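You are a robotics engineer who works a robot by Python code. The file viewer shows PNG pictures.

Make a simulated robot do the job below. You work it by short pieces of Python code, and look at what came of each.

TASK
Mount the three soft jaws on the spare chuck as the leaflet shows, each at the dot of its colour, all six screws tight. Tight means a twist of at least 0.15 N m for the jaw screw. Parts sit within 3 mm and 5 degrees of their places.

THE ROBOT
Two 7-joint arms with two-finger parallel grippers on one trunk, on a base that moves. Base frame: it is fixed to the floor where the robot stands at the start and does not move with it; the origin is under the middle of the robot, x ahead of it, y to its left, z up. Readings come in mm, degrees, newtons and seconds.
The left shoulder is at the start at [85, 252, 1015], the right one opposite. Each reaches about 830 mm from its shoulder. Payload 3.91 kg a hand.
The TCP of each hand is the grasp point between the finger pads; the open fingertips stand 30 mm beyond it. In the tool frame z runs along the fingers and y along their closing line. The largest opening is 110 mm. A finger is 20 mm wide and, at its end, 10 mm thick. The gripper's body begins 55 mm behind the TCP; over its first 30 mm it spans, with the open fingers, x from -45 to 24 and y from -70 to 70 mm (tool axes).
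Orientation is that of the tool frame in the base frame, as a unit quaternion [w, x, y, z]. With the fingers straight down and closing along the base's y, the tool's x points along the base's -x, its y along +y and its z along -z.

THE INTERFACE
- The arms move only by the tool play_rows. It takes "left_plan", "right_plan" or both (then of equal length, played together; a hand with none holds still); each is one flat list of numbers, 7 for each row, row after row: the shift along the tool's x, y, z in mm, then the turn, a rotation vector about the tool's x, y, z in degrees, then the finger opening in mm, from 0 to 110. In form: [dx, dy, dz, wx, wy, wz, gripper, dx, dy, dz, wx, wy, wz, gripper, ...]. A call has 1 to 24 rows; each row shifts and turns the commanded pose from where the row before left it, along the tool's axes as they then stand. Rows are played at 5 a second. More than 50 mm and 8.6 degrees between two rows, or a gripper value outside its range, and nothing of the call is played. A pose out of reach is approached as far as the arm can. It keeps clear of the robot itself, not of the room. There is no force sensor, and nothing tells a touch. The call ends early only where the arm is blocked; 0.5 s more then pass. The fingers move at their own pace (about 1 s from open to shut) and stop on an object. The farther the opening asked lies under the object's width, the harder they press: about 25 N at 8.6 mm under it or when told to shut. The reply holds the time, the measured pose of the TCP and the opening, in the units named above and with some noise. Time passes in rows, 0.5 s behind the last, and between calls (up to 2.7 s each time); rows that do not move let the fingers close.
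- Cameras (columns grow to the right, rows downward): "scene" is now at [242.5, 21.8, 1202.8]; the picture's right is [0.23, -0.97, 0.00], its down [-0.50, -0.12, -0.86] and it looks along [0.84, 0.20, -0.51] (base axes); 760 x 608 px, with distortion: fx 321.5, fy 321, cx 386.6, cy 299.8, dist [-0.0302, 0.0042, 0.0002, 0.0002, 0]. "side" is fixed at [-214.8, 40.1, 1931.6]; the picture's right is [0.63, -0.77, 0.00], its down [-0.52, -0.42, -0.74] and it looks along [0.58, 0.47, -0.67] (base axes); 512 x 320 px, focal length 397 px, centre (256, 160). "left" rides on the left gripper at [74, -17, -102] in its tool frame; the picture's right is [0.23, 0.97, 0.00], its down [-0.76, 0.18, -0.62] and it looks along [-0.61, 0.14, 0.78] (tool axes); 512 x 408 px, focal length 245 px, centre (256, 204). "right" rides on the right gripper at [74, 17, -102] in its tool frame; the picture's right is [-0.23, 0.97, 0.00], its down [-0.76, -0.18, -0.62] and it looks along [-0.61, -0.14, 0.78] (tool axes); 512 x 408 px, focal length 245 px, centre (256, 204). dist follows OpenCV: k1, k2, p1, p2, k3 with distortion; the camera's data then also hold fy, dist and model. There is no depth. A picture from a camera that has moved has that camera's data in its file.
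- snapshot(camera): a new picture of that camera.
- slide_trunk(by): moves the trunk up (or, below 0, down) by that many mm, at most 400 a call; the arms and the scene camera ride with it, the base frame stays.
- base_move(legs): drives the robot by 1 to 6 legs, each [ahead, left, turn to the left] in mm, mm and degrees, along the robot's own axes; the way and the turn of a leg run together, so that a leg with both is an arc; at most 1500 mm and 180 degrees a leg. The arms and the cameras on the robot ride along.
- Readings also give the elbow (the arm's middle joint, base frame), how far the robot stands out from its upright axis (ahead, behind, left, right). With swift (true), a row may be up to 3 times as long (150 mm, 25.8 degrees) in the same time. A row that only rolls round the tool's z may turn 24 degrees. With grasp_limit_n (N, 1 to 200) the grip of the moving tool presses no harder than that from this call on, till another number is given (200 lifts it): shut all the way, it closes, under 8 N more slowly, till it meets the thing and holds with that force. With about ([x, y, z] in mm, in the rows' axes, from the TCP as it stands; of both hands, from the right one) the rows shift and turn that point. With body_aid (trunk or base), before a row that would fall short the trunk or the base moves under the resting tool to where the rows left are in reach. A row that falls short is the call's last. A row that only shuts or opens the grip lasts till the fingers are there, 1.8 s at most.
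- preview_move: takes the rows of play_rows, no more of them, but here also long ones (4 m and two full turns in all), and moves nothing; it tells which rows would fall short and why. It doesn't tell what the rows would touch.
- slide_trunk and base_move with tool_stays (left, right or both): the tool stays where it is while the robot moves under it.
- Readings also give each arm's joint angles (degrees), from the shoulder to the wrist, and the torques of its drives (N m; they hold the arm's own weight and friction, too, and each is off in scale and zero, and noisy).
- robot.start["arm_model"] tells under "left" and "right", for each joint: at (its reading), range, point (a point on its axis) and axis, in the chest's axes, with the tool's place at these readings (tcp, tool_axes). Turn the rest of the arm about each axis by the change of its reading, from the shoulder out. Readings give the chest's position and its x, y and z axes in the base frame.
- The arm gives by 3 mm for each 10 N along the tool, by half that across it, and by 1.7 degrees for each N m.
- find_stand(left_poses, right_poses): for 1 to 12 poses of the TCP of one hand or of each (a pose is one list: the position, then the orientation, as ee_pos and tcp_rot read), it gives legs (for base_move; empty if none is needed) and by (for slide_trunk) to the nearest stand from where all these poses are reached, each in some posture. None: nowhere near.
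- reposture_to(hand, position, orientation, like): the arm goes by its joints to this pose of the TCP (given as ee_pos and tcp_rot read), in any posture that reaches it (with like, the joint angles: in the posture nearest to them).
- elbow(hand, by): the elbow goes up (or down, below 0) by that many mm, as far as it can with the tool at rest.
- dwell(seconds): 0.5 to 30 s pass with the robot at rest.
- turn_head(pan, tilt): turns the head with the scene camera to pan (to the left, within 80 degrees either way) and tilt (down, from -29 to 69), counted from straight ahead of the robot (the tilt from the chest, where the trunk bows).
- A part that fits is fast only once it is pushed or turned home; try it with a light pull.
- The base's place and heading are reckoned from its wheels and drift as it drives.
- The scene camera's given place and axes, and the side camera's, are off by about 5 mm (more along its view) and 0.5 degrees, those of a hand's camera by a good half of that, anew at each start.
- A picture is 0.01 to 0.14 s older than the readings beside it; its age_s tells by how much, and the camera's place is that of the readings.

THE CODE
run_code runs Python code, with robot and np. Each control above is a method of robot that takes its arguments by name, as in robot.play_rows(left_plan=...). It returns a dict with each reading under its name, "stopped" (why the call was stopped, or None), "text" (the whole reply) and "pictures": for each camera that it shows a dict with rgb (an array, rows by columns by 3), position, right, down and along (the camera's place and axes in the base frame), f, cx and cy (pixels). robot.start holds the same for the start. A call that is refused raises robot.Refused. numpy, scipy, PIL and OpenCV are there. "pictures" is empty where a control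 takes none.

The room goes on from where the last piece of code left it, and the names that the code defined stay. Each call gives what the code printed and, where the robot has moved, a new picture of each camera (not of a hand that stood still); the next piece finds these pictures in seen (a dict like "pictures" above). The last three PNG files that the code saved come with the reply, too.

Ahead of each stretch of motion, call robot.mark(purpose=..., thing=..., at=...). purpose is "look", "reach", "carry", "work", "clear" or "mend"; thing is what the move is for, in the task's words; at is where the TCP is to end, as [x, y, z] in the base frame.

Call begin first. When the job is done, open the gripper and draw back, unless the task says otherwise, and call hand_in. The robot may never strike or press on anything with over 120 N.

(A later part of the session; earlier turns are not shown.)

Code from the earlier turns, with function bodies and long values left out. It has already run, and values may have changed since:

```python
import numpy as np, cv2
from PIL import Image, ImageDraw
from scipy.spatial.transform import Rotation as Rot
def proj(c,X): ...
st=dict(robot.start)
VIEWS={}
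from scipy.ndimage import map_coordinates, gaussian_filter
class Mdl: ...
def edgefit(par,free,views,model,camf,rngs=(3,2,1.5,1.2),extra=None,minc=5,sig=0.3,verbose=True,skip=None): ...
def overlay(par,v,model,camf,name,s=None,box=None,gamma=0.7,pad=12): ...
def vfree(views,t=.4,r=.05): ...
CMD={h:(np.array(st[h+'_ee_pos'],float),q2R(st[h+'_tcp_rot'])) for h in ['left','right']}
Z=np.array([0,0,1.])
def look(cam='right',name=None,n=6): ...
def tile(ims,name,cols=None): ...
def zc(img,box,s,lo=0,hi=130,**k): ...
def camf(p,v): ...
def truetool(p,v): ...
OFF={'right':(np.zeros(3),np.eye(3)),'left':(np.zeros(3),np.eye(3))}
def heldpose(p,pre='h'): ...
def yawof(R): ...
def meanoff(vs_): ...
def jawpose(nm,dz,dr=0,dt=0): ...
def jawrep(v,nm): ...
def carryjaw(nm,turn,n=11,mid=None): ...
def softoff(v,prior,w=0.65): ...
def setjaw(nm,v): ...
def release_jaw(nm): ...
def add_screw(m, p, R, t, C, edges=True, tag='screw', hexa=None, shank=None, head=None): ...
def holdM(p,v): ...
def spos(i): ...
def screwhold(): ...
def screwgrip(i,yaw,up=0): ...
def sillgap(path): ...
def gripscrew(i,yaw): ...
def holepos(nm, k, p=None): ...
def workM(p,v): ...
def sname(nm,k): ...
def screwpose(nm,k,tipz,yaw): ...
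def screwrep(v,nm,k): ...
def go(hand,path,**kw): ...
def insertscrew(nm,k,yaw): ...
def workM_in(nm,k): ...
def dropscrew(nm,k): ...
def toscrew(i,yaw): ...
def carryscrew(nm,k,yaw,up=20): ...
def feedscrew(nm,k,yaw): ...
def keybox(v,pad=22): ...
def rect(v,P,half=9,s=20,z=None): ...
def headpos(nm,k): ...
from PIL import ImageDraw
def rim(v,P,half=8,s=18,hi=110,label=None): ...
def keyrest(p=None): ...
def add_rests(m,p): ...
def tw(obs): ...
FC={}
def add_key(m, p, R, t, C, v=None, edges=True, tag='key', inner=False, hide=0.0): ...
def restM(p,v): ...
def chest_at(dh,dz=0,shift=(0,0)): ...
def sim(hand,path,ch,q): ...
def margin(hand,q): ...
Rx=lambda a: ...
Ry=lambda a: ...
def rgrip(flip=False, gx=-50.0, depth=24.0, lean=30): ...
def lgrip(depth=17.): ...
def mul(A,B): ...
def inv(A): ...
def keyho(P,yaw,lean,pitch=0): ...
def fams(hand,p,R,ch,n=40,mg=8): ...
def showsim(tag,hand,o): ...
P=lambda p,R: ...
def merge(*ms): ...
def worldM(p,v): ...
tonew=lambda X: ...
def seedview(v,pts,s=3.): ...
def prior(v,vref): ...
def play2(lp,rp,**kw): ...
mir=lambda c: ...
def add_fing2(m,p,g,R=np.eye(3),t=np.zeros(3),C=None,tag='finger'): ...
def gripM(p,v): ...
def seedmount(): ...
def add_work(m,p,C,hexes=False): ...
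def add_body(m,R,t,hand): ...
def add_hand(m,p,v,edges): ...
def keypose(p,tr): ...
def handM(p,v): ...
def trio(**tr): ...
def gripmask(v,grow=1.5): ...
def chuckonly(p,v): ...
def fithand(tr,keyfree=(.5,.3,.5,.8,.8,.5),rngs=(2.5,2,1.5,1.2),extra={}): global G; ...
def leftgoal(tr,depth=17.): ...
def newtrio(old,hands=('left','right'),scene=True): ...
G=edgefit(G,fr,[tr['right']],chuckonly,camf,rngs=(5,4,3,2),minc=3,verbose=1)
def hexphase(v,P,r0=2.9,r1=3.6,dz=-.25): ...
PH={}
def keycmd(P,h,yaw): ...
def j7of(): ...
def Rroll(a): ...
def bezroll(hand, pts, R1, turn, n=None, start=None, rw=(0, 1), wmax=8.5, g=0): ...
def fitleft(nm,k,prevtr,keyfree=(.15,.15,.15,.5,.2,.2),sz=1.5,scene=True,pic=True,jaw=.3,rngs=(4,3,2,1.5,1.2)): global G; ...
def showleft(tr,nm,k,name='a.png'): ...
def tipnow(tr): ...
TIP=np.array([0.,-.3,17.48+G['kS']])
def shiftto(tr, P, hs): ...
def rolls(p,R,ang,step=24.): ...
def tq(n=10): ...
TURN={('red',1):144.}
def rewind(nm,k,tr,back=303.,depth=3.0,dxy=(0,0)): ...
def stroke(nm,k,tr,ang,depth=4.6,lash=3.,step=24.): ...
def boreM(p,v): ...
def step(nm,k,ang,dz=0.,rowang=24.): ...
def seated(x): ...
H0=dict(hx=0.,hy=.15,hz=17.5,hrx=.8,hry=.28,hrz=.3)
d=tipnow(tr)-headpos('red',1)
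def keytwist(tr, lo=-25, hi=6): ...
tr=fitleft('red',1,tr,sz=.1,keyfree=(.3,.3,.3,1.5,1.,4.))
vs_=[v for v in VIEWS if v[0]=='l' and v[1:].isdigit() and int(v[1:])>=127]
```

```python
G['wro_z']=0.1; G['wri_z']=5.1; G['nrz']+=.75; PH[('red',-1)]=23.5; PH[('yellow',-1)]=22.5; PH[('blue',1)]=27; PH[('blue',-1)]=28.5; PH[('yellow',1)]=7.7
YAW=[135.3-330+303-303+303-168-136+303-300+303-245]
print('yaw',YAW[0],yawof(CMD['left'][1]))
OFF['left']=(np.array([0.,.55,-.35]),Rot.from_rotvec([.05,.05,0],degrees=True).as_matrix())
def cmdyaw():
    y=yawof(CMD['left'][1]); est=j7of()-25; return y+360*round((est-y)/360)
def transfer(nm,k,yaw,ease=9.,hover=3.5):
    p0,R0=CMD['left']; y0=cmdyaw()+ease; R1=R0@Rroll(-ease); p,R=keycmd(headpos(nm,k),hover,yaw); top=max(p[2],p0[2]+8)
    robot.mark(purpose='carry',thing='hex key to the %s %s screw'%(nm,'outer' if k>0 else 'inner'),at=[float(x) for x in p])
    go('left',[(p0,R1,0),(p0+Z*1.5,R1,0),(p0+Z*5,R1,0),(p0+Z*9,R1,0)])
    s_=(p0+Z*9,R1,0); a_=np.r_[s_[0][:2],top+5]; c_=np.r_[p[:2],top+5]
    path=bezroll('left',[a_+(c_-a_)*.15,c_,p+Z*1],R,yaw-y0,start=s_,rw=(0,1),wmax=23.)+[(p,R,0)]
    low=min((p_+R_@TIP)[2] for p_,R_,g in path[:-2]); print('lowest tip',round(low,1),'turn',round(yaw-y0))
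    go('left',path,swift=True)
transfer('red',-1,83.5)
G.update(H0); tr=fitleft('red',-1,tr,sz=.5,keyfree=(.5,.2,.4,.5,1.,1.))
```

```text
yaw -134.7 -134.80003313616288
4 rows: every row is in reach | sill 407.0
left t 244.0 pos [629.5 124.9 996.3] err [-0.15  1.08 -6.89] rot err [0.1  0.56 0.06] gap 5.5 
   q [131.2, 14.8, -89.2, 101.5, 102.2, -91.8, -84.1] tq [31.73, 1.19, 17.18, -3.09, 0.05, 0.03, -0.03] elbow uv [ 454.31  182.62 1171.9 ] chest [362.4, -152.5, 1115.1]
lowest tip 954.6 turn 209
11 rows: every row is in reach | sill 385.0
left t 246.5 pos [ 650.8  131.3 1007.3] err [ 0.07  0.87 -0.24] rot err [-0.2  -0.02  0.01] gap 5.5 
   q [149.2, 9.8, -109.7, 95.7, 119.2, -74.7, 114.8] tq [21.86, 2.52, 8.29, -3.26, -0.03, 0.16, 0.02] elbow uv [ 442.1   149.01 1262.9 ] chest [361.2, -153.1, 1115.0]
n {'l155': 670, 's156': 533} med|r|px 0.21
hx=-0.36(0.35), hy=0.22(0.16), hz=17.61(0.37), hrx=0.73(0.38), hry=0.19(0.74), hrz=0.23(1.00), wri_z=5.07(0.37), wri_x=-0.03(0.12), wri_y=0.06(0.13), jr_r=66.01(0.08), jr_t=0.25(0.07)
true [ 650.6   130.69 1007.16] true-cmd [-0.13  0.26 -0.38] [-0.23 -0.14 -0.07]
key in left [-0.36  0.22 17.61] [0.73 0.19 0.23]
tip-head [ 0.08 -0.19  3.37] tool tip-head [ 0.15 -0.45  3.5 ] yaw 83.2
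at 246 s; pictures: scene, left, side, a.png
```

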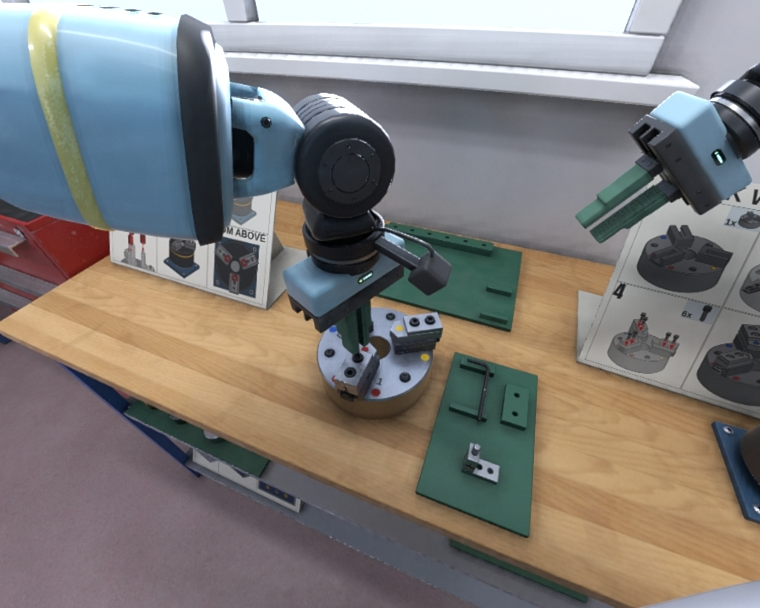

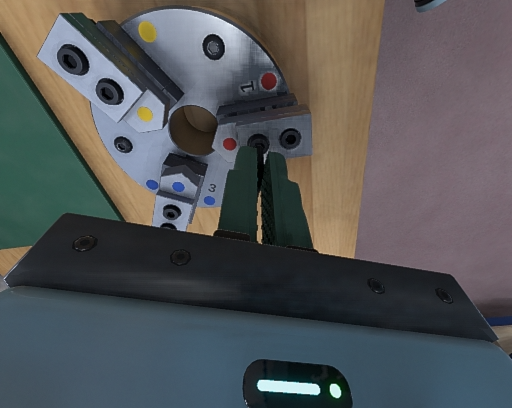

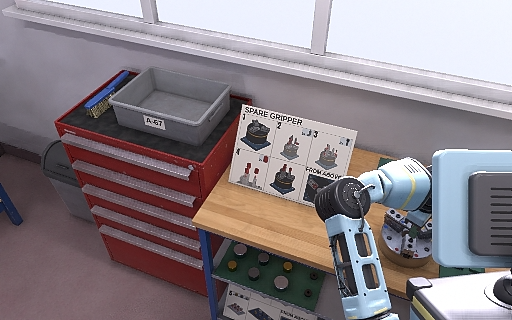

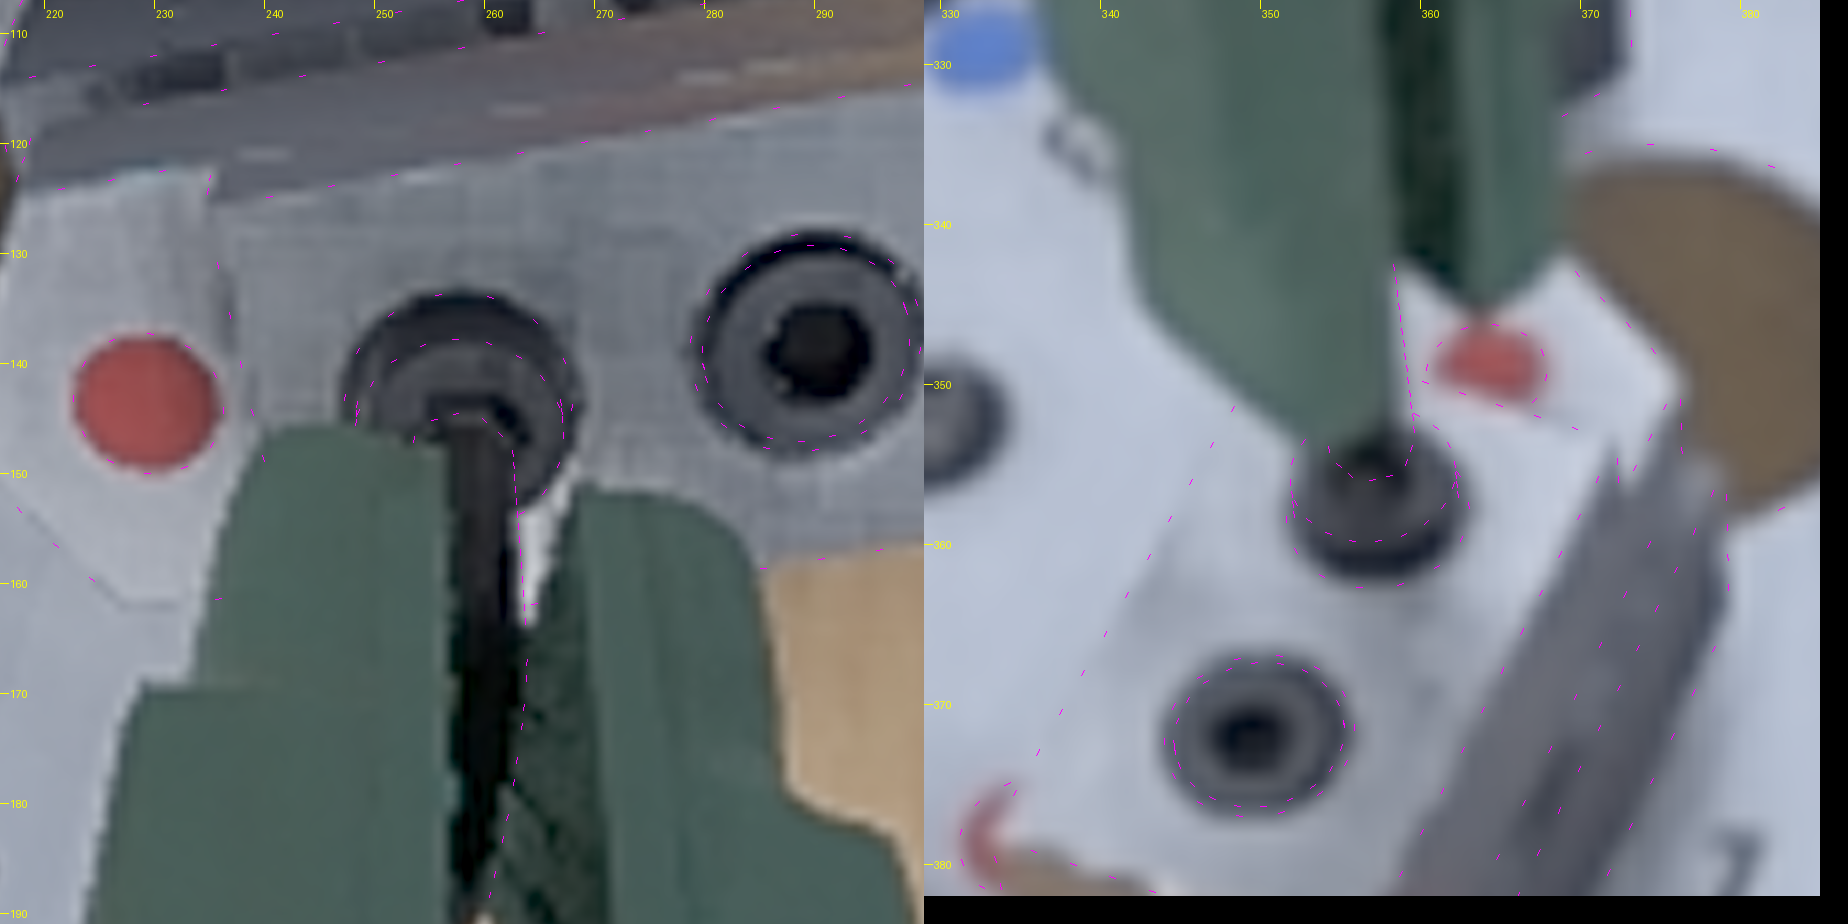

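```python
print(st.get("left joints allow a turn about the tool's z of"))
vr=look('right'); tr['right']=vr; trio(**tr)
for i in range(6): G['_%s_%d'%(vr,i)]=G['_r125_%d'%i]
fr=vfree([vr],2.,.08); G=edgefit(G,fr,[vr],chuckonly,camf,rngs=(3,2,1.5),minc=3,verbose=1)
FC.clear()
ims=[zc(VIEWS[v]['c']['rgb'],(240,130,280,215),11,0,110) for v in ('l124','l127','l149',tr['left'])]
tile(ims,'a.png')
tile([overlay(G,vr,handM,camf,None,box=(260,0,420,110),s=7,gamma=.6),rim(tr['left'],headpos('red',1),s=30,hi=90)],'b.png')
x=hexphase(tr['left'],headpos('red',1)); print('red outer phase',np.degrees(np.angle(x[0]))/6%60,abs(x[0]))
```

```text
[290.0, -70.0]
n {'r157': 528} med|r|px 0.18

red outer phase 39.59402948037756 0.03818191775121615
at 246 s; pictures: a.png
```

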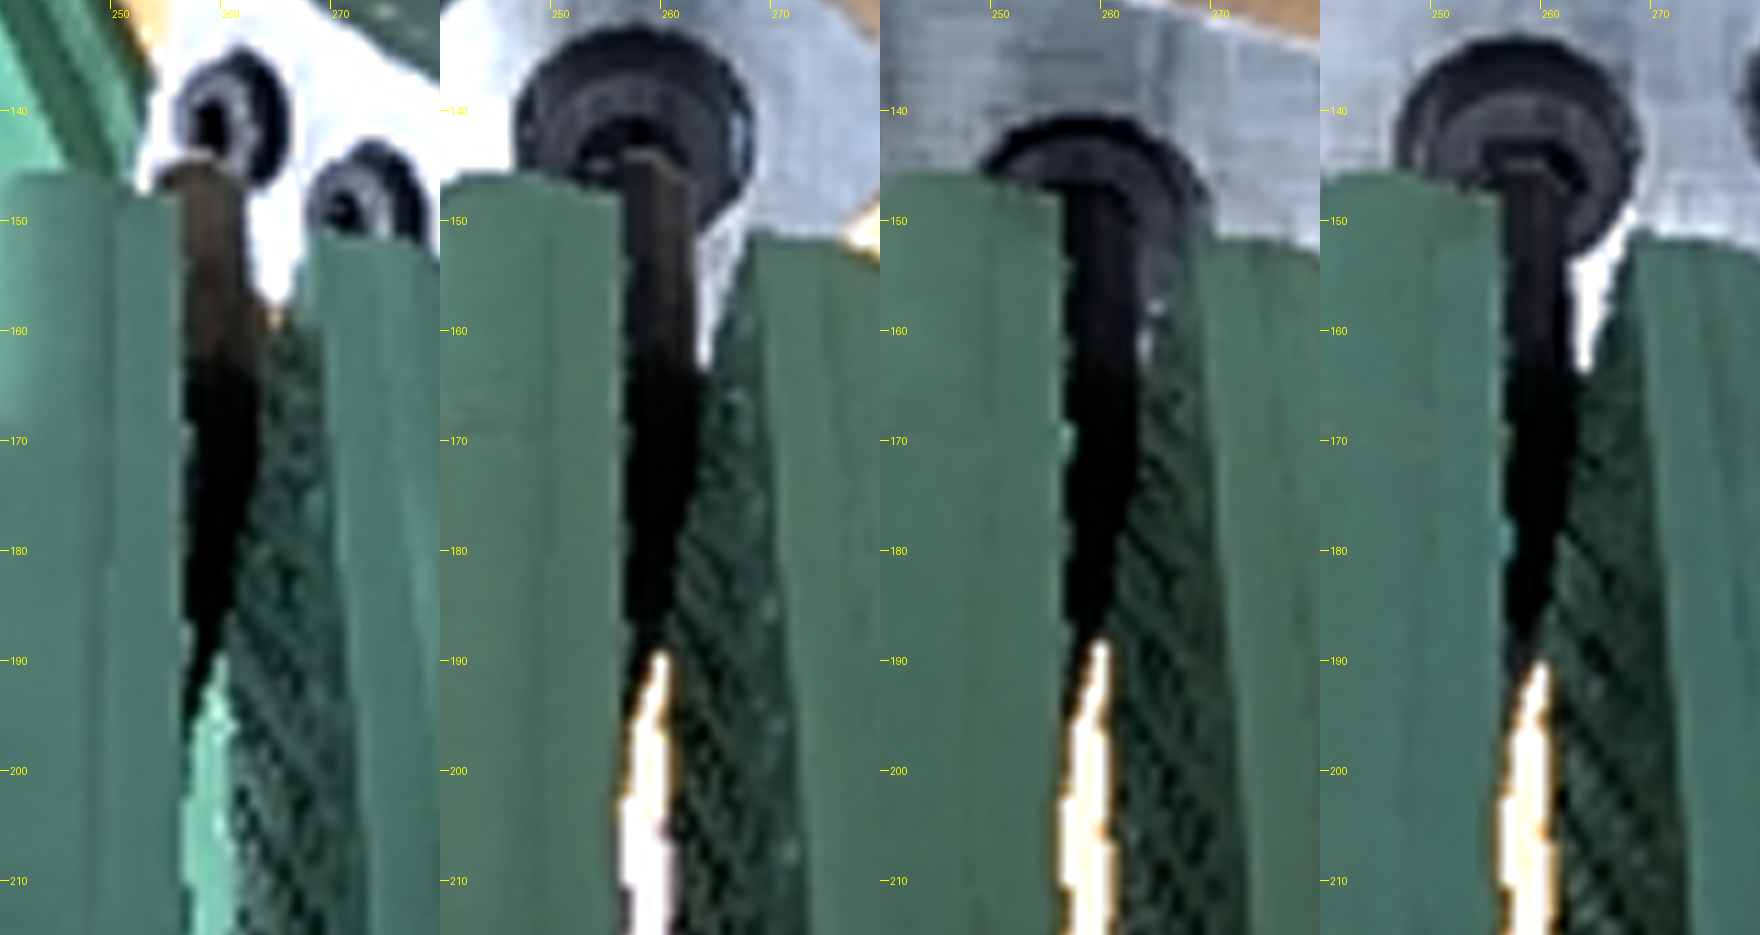

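```python
overlay(G,vr,handM,camf,'a.png',box=(260,0,420,110),s=8,gamma=.6)
vl=tr['left']; v2=look('left',n=12)
for i in range(6): G['_%s_%d'%(v2,i)]=G['_%s_%d'%(vl,i)]
tile([rim(vl,headpos('red',1),s=30,hi=90),rim(v2,headpos('red',1),s=30,hi=60),zc(VIEWS[v2]['c']['rgb'],(278,126,302,150),20,0,60)],'b.png')
for dz in(-.6,-.25,.2):
  for dx,dy in((0,0),(.2,0),(-.2,0),(0,.2),(0,-.2)):
    x=hexphase(v2,headpos('red',1)+[dx,dy,0],dz=dz); print(round(np.degrees(np.angle(x[0]))/6%60,1),round(abs(x[0]),3),end=' | ')
```

```text
40.2 0.052 | 42.6 0.056 | 36.2 0.043 | 40.9 0.036 | 39.0 0.055 | 39.6 0.038 | 42.6 0.047 | 33.8 0.028 | 39.8 0.019 | 38.9 0.051 | 37.9 0.014 | 41.8 0.024 | 17.2 0.013 | 10.7 0.004 | 37.6 0.034 |
at 246 s; pictures: a.png, b.png
```

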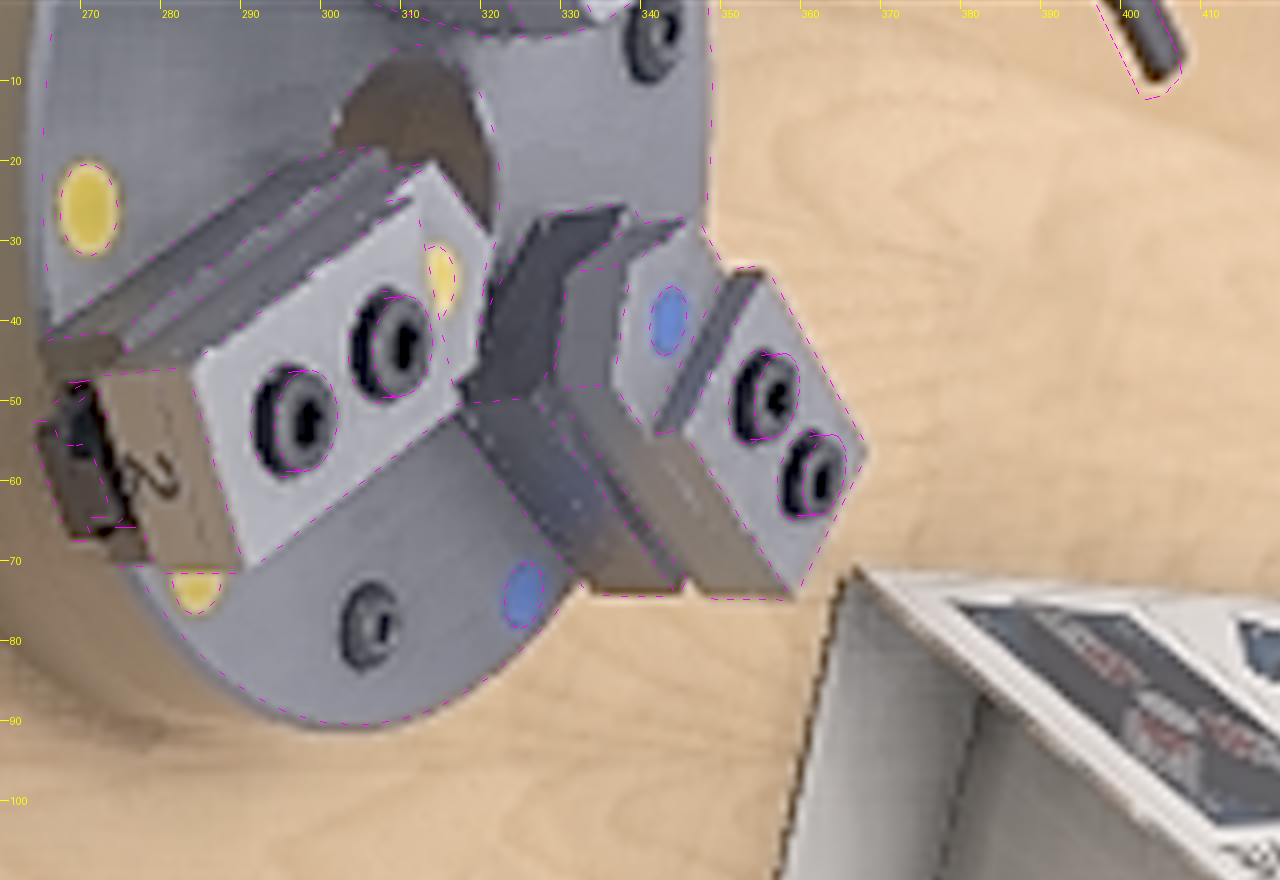

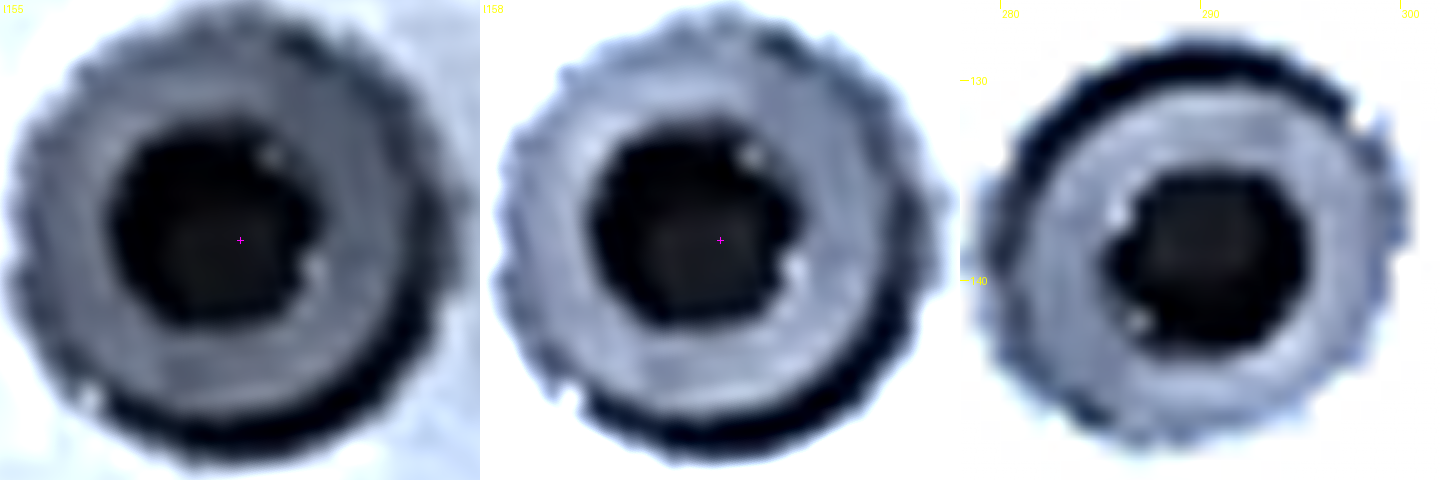

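```python
def headM(p,v):
    m=Mdl(); nm,k=WHICH[0]; pre=sname(nm,k); o=holepos(nm,k,p)
    for h,w in VIEWS[v].get('trio',{}).items():
        if h!='scene' and w!=v: add_hand(m,p,w,False)
    m.frame(np.eye(3),o+[p[pre+'x'],p[pre+'y'],p[pre+'z']]); m.cur='head'; m.circ([0,0,0],p['sRt'],28); m.cur='sock'; m.circ([0,0,0],p['sRs'],16); m.box(0,.01,0,.01,-50,-49.9)
    return m.done()
G.update(sRt=6.3,sRs=3.5); WHICH=[('red',1)]
ims=[]
for v in ('l147','l149','l151','l153','l155','s156'):
    ims.append(rim(v,holepos('red',1),half=9,s=17,hi=90 if v[0]=='l' else 200))
    d=ImageDraw.Draw(ims[-1]); n=ims[-1].width/2
    for r_ in(7.2,6.5): d.ellipse([n-r_*17,n-r_*17,n+r_*17,n+r_*17],outline=(255,0,255) if r_>7 else (0,255,255))
    c=camf(G,v)['position']-holepos('red',1); d.line([n,n,n+c[0]/c[2]*60,n-c[1]/c[2]*60],fill=(255,255,0)); print(v,(c[:2]/c[2]).round(2))
tile(ims,'a.png',3)
```

```text
l147 [0.5  0.02]
l149 [ 0.28 -0.41]
l151 [0.21 0.45]
l153 [0.25 0.44]
l155 [ 0.19 -0.41]
s156 [-0.45 -0.51]
at 246 s; pictures: a.png
```

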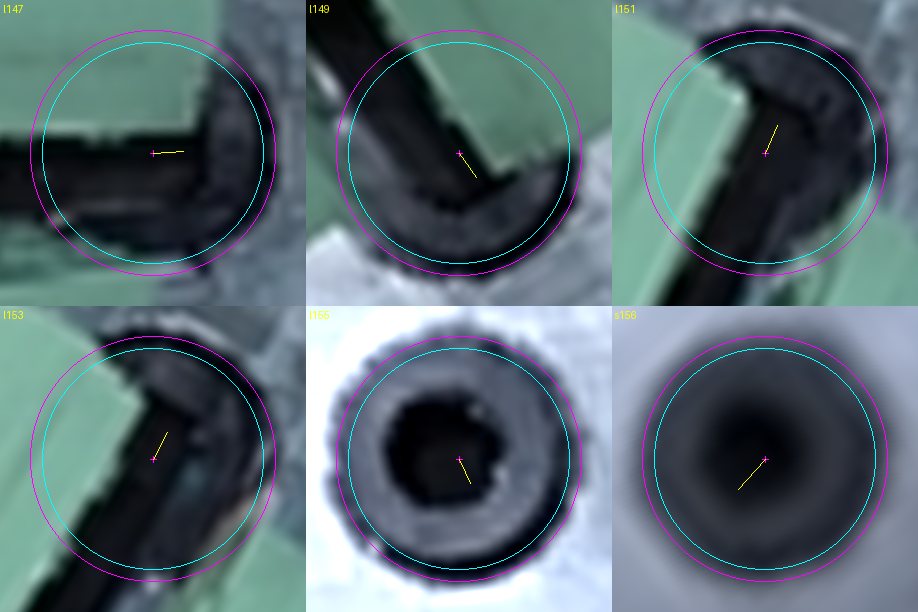

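```python
G['wro_z']=.6; G['wro_x']=-.3
p0,R0=CMD['left']; go('left',rolls(p0,R0,-60))
G.update(H0); G['hx']=-.5; tr=fitleft('red',-1,tr,sz=.5,keyfree=(.7,.15,.7,.3,1.5,1.),pic=False)
def keytip(): T,R=heldpose(G); return T+R[:,2]*G['kS']
print('tip in hand now',keytip())
Gn=dict(G); G.update(H0); trref=VIEWS['l127']['trio']; G['wro_z']=4.4; G['wro_x']=0.; G['wri_z']=4.3; fithand(trref,keyfree=(.7,.15,.7,.3,1.5,1.),rngs=(2,1.5,1.2)); print('tip in hand before',keytip()); Href={k:G[k] for k in H0}
G.update({k:Gn[k] for k in list(H0)+['wro_z','wro_x','wri_z']}); FC.clear()
tile([overlay(G,tr['left'],handM,camf,None,box=(235,125,285,205),s=10,gamma=.6),overlay(G,tr['scene'],handM,camf,None,box=(260,315,380,385),s=12,gamma=.7)],'a.png')
```

```text
3 rows: every row is in reach | sill 385.0
left t 247.6 pos [ 650.7  131.5 1007.3] err [-0.03  1.07 -0.24] rot err [-0.13 -0.13 -0.12] gap 5.5 
   q [156.6, 6.6, -118.6, 95.9, 127.8, -67.4, 169.9] tq [21.31, 2.8, 7.13, -4.18, 0.02, 0.06, 0.01] elbow uv [ 432.8   124.13 1294.7 ] chest [361.3, -152.9, 1115.0]
n {'l159': 509, 's160': 587} med|r|px 0.21
hx=-0.04(0.37), hy=0.04(0.12), hz=17.59(0.35), hrx=0.97(0.26), hry=1.26(0.75), hrz=0.03(0.61), wri_z=5.09(0.37), wri_x=-0.11(0.13), wri_y=-0.04(0.11), jr_r=65.99(0.08), jr_t=0.23(0.07)
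true [ 650.82  130.83 1006.96] true-cmd [ 0.09  0.39 -0.58] [-0.09 -0.21 -0.15]
key in left [-0.04  0.04 17.59] [0.97 1.26 0.03]
tip-head [ 1.05 -0.05  3.19] tool tip-head [0.38 0.18 3.29] yaw 143.3
tip in hand now [ 0.68 -0.52 50.4 ]
n {'l127': 516, 's128': 512} med|r|px 0.21
hx=0.26(0.43), hy=0.08(0.12), hz=17.63(0.43), hrx=0.89(0.25), hry=0.71(0.80), hrz=0.89(0.60)
true [ 629.72  123.95 1008.18] true-cmd [-0.48  0.46 -0.71] [ 0.19  0.   -0.06]
key in left [ 0.26  0.08 17.63] [0.89 0.71 0.89]
tip in hand before [ 0.68 -0.42 50.44]
at 248 s; pictures: scene, left, side
```

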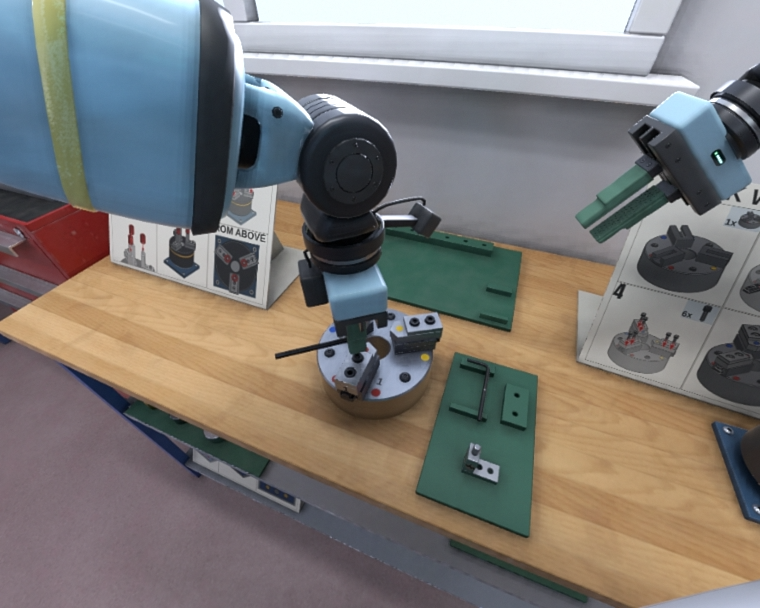

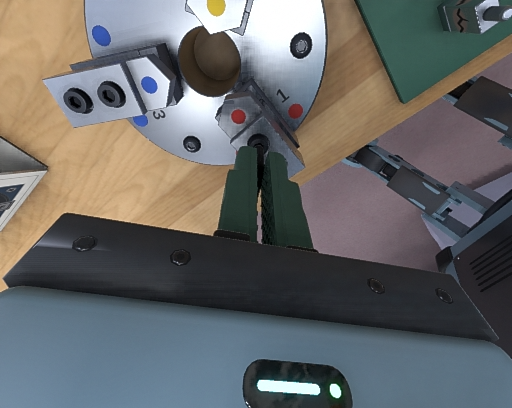

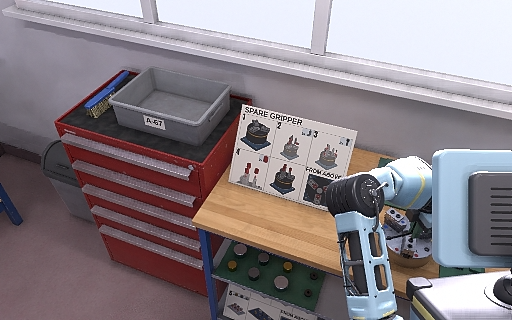

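```python
def tile(ims,name,cols=None):
    cols=cols or len(ims); rows=[ims[i:i+cols] for i in range(0,len(ims),cols)]
    T=Image.new('RGB',(max(sum(i.width for i in r) for r in rows),sum(max(i.height for i in r) for r in rows))); y=0
    for r in rows:
        x=0
        for i in r: T.paste(i,(x,y)); x+=i.width
        y+=max(i.height for i in r)
    if max(T.size)>1990: f=1990/max(T.size); T=T.resize((int(T.width*f),int(T.height*f)),Image.LANCZOS)
    T.save(name)
def longarm(tr):
    # height of the long arm's axis in the tool frame at two places, and its end, from the head picture
    v=tr['scene']; im=np.asarray(VIEWS[v]['c']['rgb'],float).mean(2); c=camf(G,v); pt,Rt=truetool(G,tr['left']); out=[]
    samp=lambda X:map_coordinates(im,proj(c,pt+X@Rt.T)[:,::-1].T,order=1)
    zs=np.arange(7,28.01,.25)
    for xs in (np.arange(-85,-70,1.),np.arange(-62,-47,1.)):
        I=np.array([samp(np.c_[xs,0*xs,0*xs+z]).mean() for z in zs]); bg=np.linspace(I[:6].mean(),I[-6:].mean(),len(I)); w=np.clip(1-I/bg-.25,0,None); out.append((w*zs).sum()/w.sum())
    xs=np.arange(-100,-82,.25); z=out[0]; I=samp(np.c_[xs,0*xs,0*xs+z]); mid=(I[:8].mean()+I[-8:].mean())/2; i=np.argmax(I<mid)
    return np.round(out+[np.interp(mid,[I[i],I[i-1]],[xs[i],xs[i-1]])],2)
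for t_ in (VIEWS['l127']['trio'],VIEWS['l129']['trio'],VIEWS['l133']['trio'],VIEWS['l143']['trio'],VIEWS['l147']['trio'],tr): print(t_['left'],longarm(t_))
tile([zc(VIEWS[v]['c']['rgb'],(245,134,272,204),13,0,90) for v in ('l124','l127','l155',tr['left'])],'a.png')
for v in ('l124','l127','l155',tr['left']):
    im=np.asarray(VIEWS[v]['c']['rgb'],float).mean(2); print(v,im[140:149,258].round(),im[186:196,260].round())
```

```text
l127 [ 17.54  17.6  -92.33]
l129 [ 17.84  17.83 -92.25]
l133 [ 18.19  18.22 -91.89]
l143 [ 17.86  17.9  -91.99]
l147 [ 18.07  18.02 -91.72]
l159 [ 19.57  19.18 -92.67]
l124 [18. 21. 20. 22. 66. 30. 26. 31. 29.] [ 3. 10.  9. 20. 62. 70. 68. 68. 88. 95.]
l127 [26.  3.  1.  5. 35. 16. 12. 14. 15.] [  3.   9.   5.  33. 111. 123. 116. 120.  94.  66.]
l155 [34. 30. 30. 12. 12. 28. 12. 12. 13.] [ 11.  16.  19.  24.  48. 117. 126. 122. 111.  65.]
l159 [30. 27. 28.  3.  3. 34. 16. 14. 16.] [  2.   6.  17.  69. 116. 135. 123. 120. 106.  69.]
at 248 s; pictures: a.png
```

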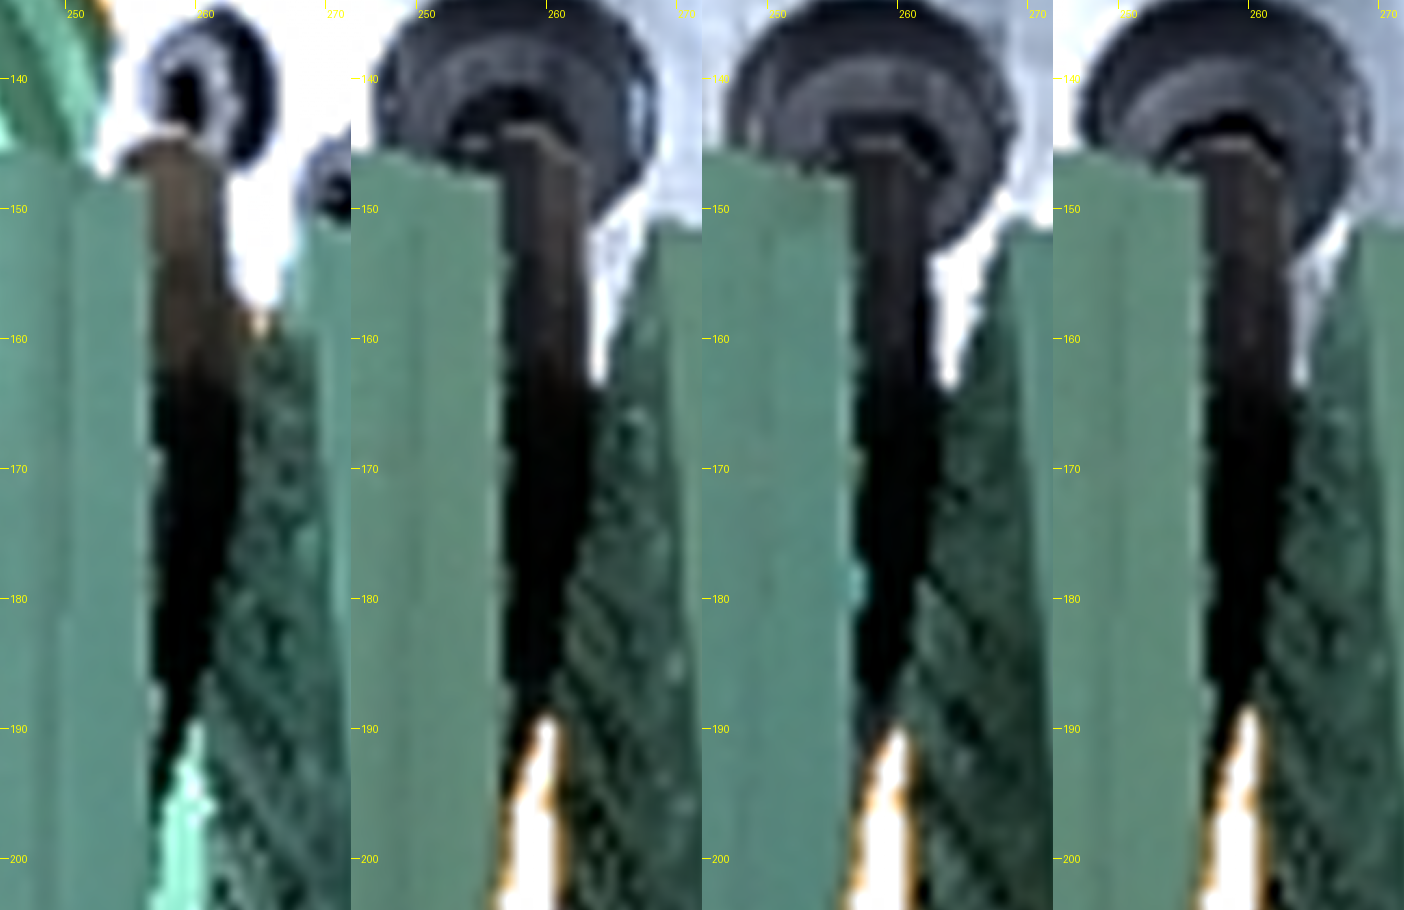

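```python
H0=dict(hx=-.4,hy=.1,hz=17.8,hrx=.8,hry=.2,hrz=.3); G.update(H0); TIP=np.array([-.35,-.3,17.8+G['kS']])
import io,contextlib
def quiet(f,*a,**k):
    with contextlib.redirect_stdout(io.StringIO()) as s_: r=f(*a,**k)
    t=s_.getvalue()
    if 'STOPPED' in t or 'SHORT' in t: print(t)
    return r
def see(nm,k,sz=.3,pic=False,jaw=.3):
    global tr
    G.update(H0); tr=quiet(fitleft,nm,k,tr,sz=sz,pic=pic,keyfree=(.1,.1,.1,.3,.2,.3),jaw=jaw); d=tipnow(tr)-headpos(nm,k); jp='j'+nm[0]+'_'
    print('   see',tr['left'],'tip-head',d,'head',round(G[sname(nm,k)+'z'],2),'jaw r %.2f t %.2f'%(G[jp+'r'],G[jp+'t']),'true-cmd',OFF['left'][0],'j7',j7of(),'tq',st['left_joint torques'],'gap',st['left_finger_gap'])
    return d
def insert(nm,k):
    robot.mark(purpose='work',thing='%s %s jaw screw'%(nm,'outer' if k>0 else 'inner'),at=[float(x) for x in CMD['left'][0]-Z*8])
    quiet(go,'left',shiftto(tr,headpos(nm,k),(1.5,-.5,-2.,-3.4))); d=see(nm,k)
    if d[2]>-2.2: showleft(tr,nm,k); raise RuntimeError('key not in')
    TURN[(nm,k)]=0.
def full(nm,k,ang,lash):
    quiet(stroke,nm,k,tr,ang,lash=lash); print('turned',TURN[(nm,k)],'allowed',st.get("left joints allow a turn about the tool's z of")); d=see(nm,k,sz=.35)
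    if seated((st['left_joint torques'][6]+.03,st['left_finger_gap'],0,None)): showleft(tr,nm,k); raise RuntimeError('torque early')
insert('red',-1)
full('red',-1,336,0); showleft(tr,'red',-1)
```

```text
see l161 tip-head [-0.06  0.11 -3.7 ] head 5.07 jaw r 65.96 t 0.23 true-cmd [ 0.14  0.58 -0.89] j7 170.3 tq [20.42, 2.49, 6.99, -4.23, 0.01, 0.14, 0.04] gap 5.5
turned 336.0 allowed [20.0, -350.0]
   see l163 tip-head [-0.17  0.33 -3.43] head 3.98 jaw r 65.95 t 0.21 true-cmd [ 0.18  0.7  -0.35] j7 -153.4 tq [21.99, 0.88, 9.41, -0.76, -0.16, -0.12, 0.02] gap 5.4
at 252 s; pictures: scene, left, side, a.png
```

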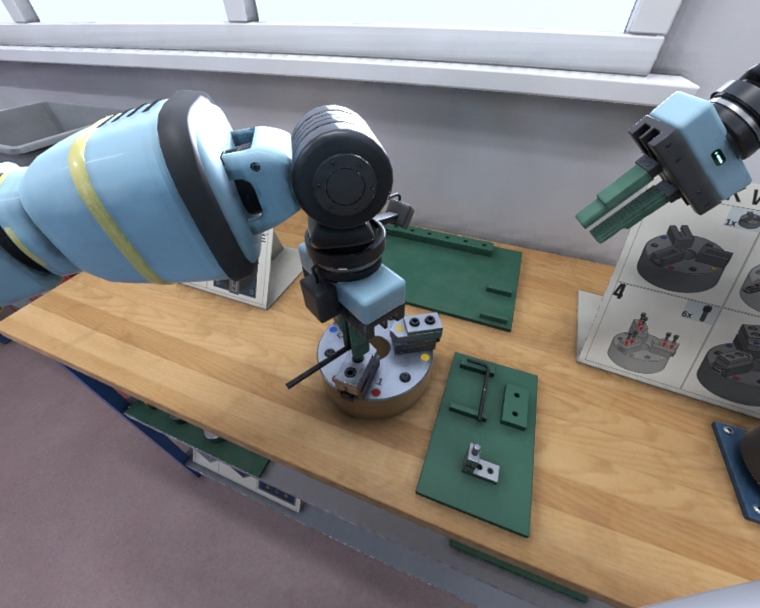

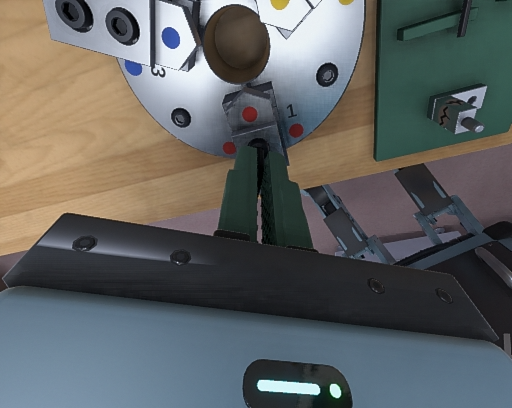

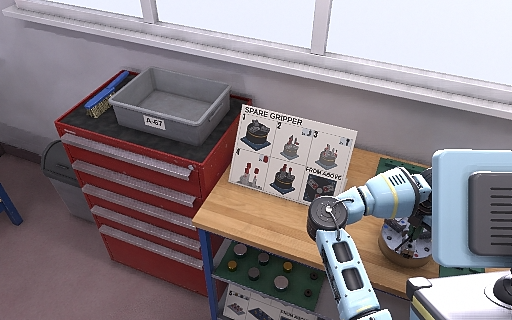

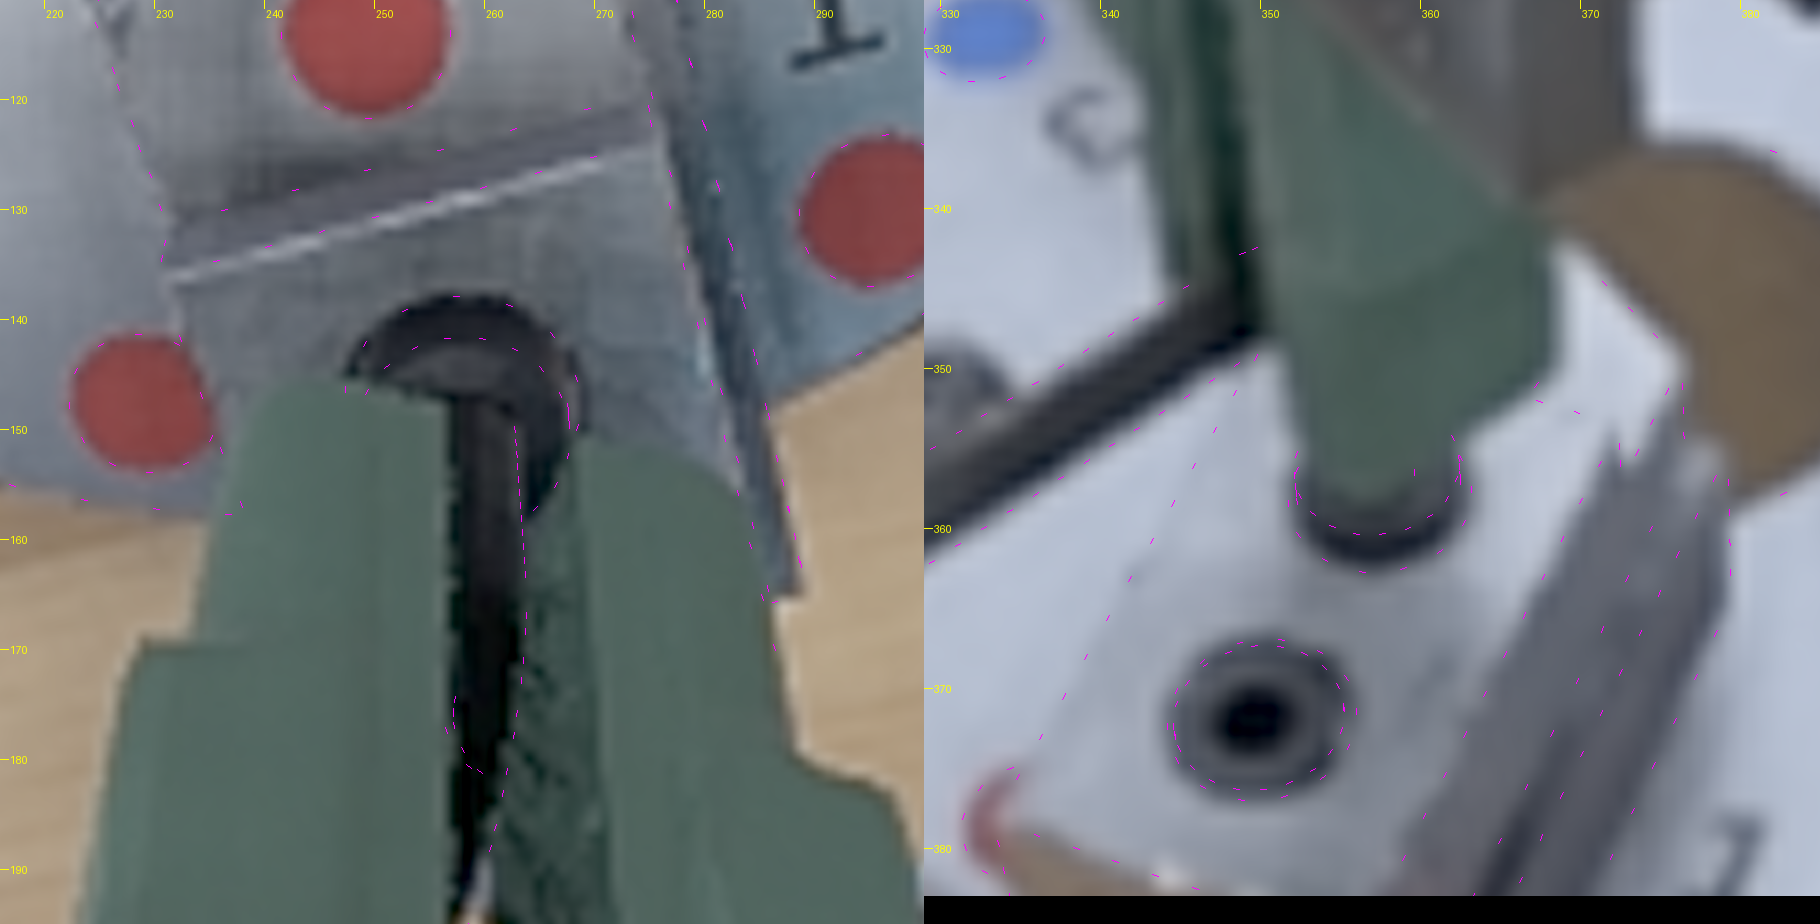

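```python
def again(nm,k,back=304.):
    quiet(rewind,nm,k,tr,back=back,depth=3.6); d=see(nm,k)
    if d[2]>-2.2: showleft(tr,nm,k); raise RuntimeError('key not in')
for i in range(3):
    again('red',-1); full('red',-1,304,4)
showleft(tr,'red',-1)
```

```text
see l165 tip-head [-0.1  -0.15 -3.83] head 3.98 jaw r 66.01 t 0.24 true-cmd [-0.24  0.32 -0.58] j7 141.0 tq [20.79, 1.99, 7.59, -4.02, 0.02, -0.07, -0.05] gap 5.4
turned 636.0 allowed [20.0, -350.0]
   see l167 tip-head [-0.2   0.23 -3.92] head 3.08 jaw r 65.98 t 0.22 true-cmd [ 0.12  0.6  -0.38] j7 -153.5 tq [21.55, -0.31, 9.77, -0.47, 0.79, -0.28, 0.01] gap 5.4
   see l169 tip-head [ 0.05 -0.06 -4.05] head 3.11 jaw r 65.99 t 0.17 true-cmd [-0.06  0.47 -0.8 ] j7 140.8 tq [20.66, 2.1, 7.54, -3.78, -0.02, 0.07, -0.02] gap 5.4
turned 936.0 allowed [20.0, -350.0]
   see l171 tip-head [-0.07  0.28 -2.77] head 2.13 jaw r 66.01 t 0.15 true-cmd [0.32 0.92 0.48] j7 -153.6 tq [20.81, 0.14, 9.03, -1.08, 0.1, -0.08, -0.02] gap 5.4
   see l173 tip-head [ 0.22 -0.34 -4.49] head 2.17 jaw r 66.03 t 0.18 true-cmd [ 0.26  0.16 -0.38] j7 140.3 tq [20.8, 2.33, 7.91, -3.81, -0.03, 0.02, -0.04] gap 5.4
turned 1236.0 allowed [20.0, -350.0]
   see l175 tip-head [-0.16  0.33 -3.98] head 1.1 jaw r 66.03 t 0.27 true-cmd [ 0.04  0.43 -0.41] j7 -153.2 tq [21.52, 0.84, 9.11, -0.31, 0.49, -0.27, 0.04] gap 5.4
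at 274 s; pictures: scene, left, side, a.png
```

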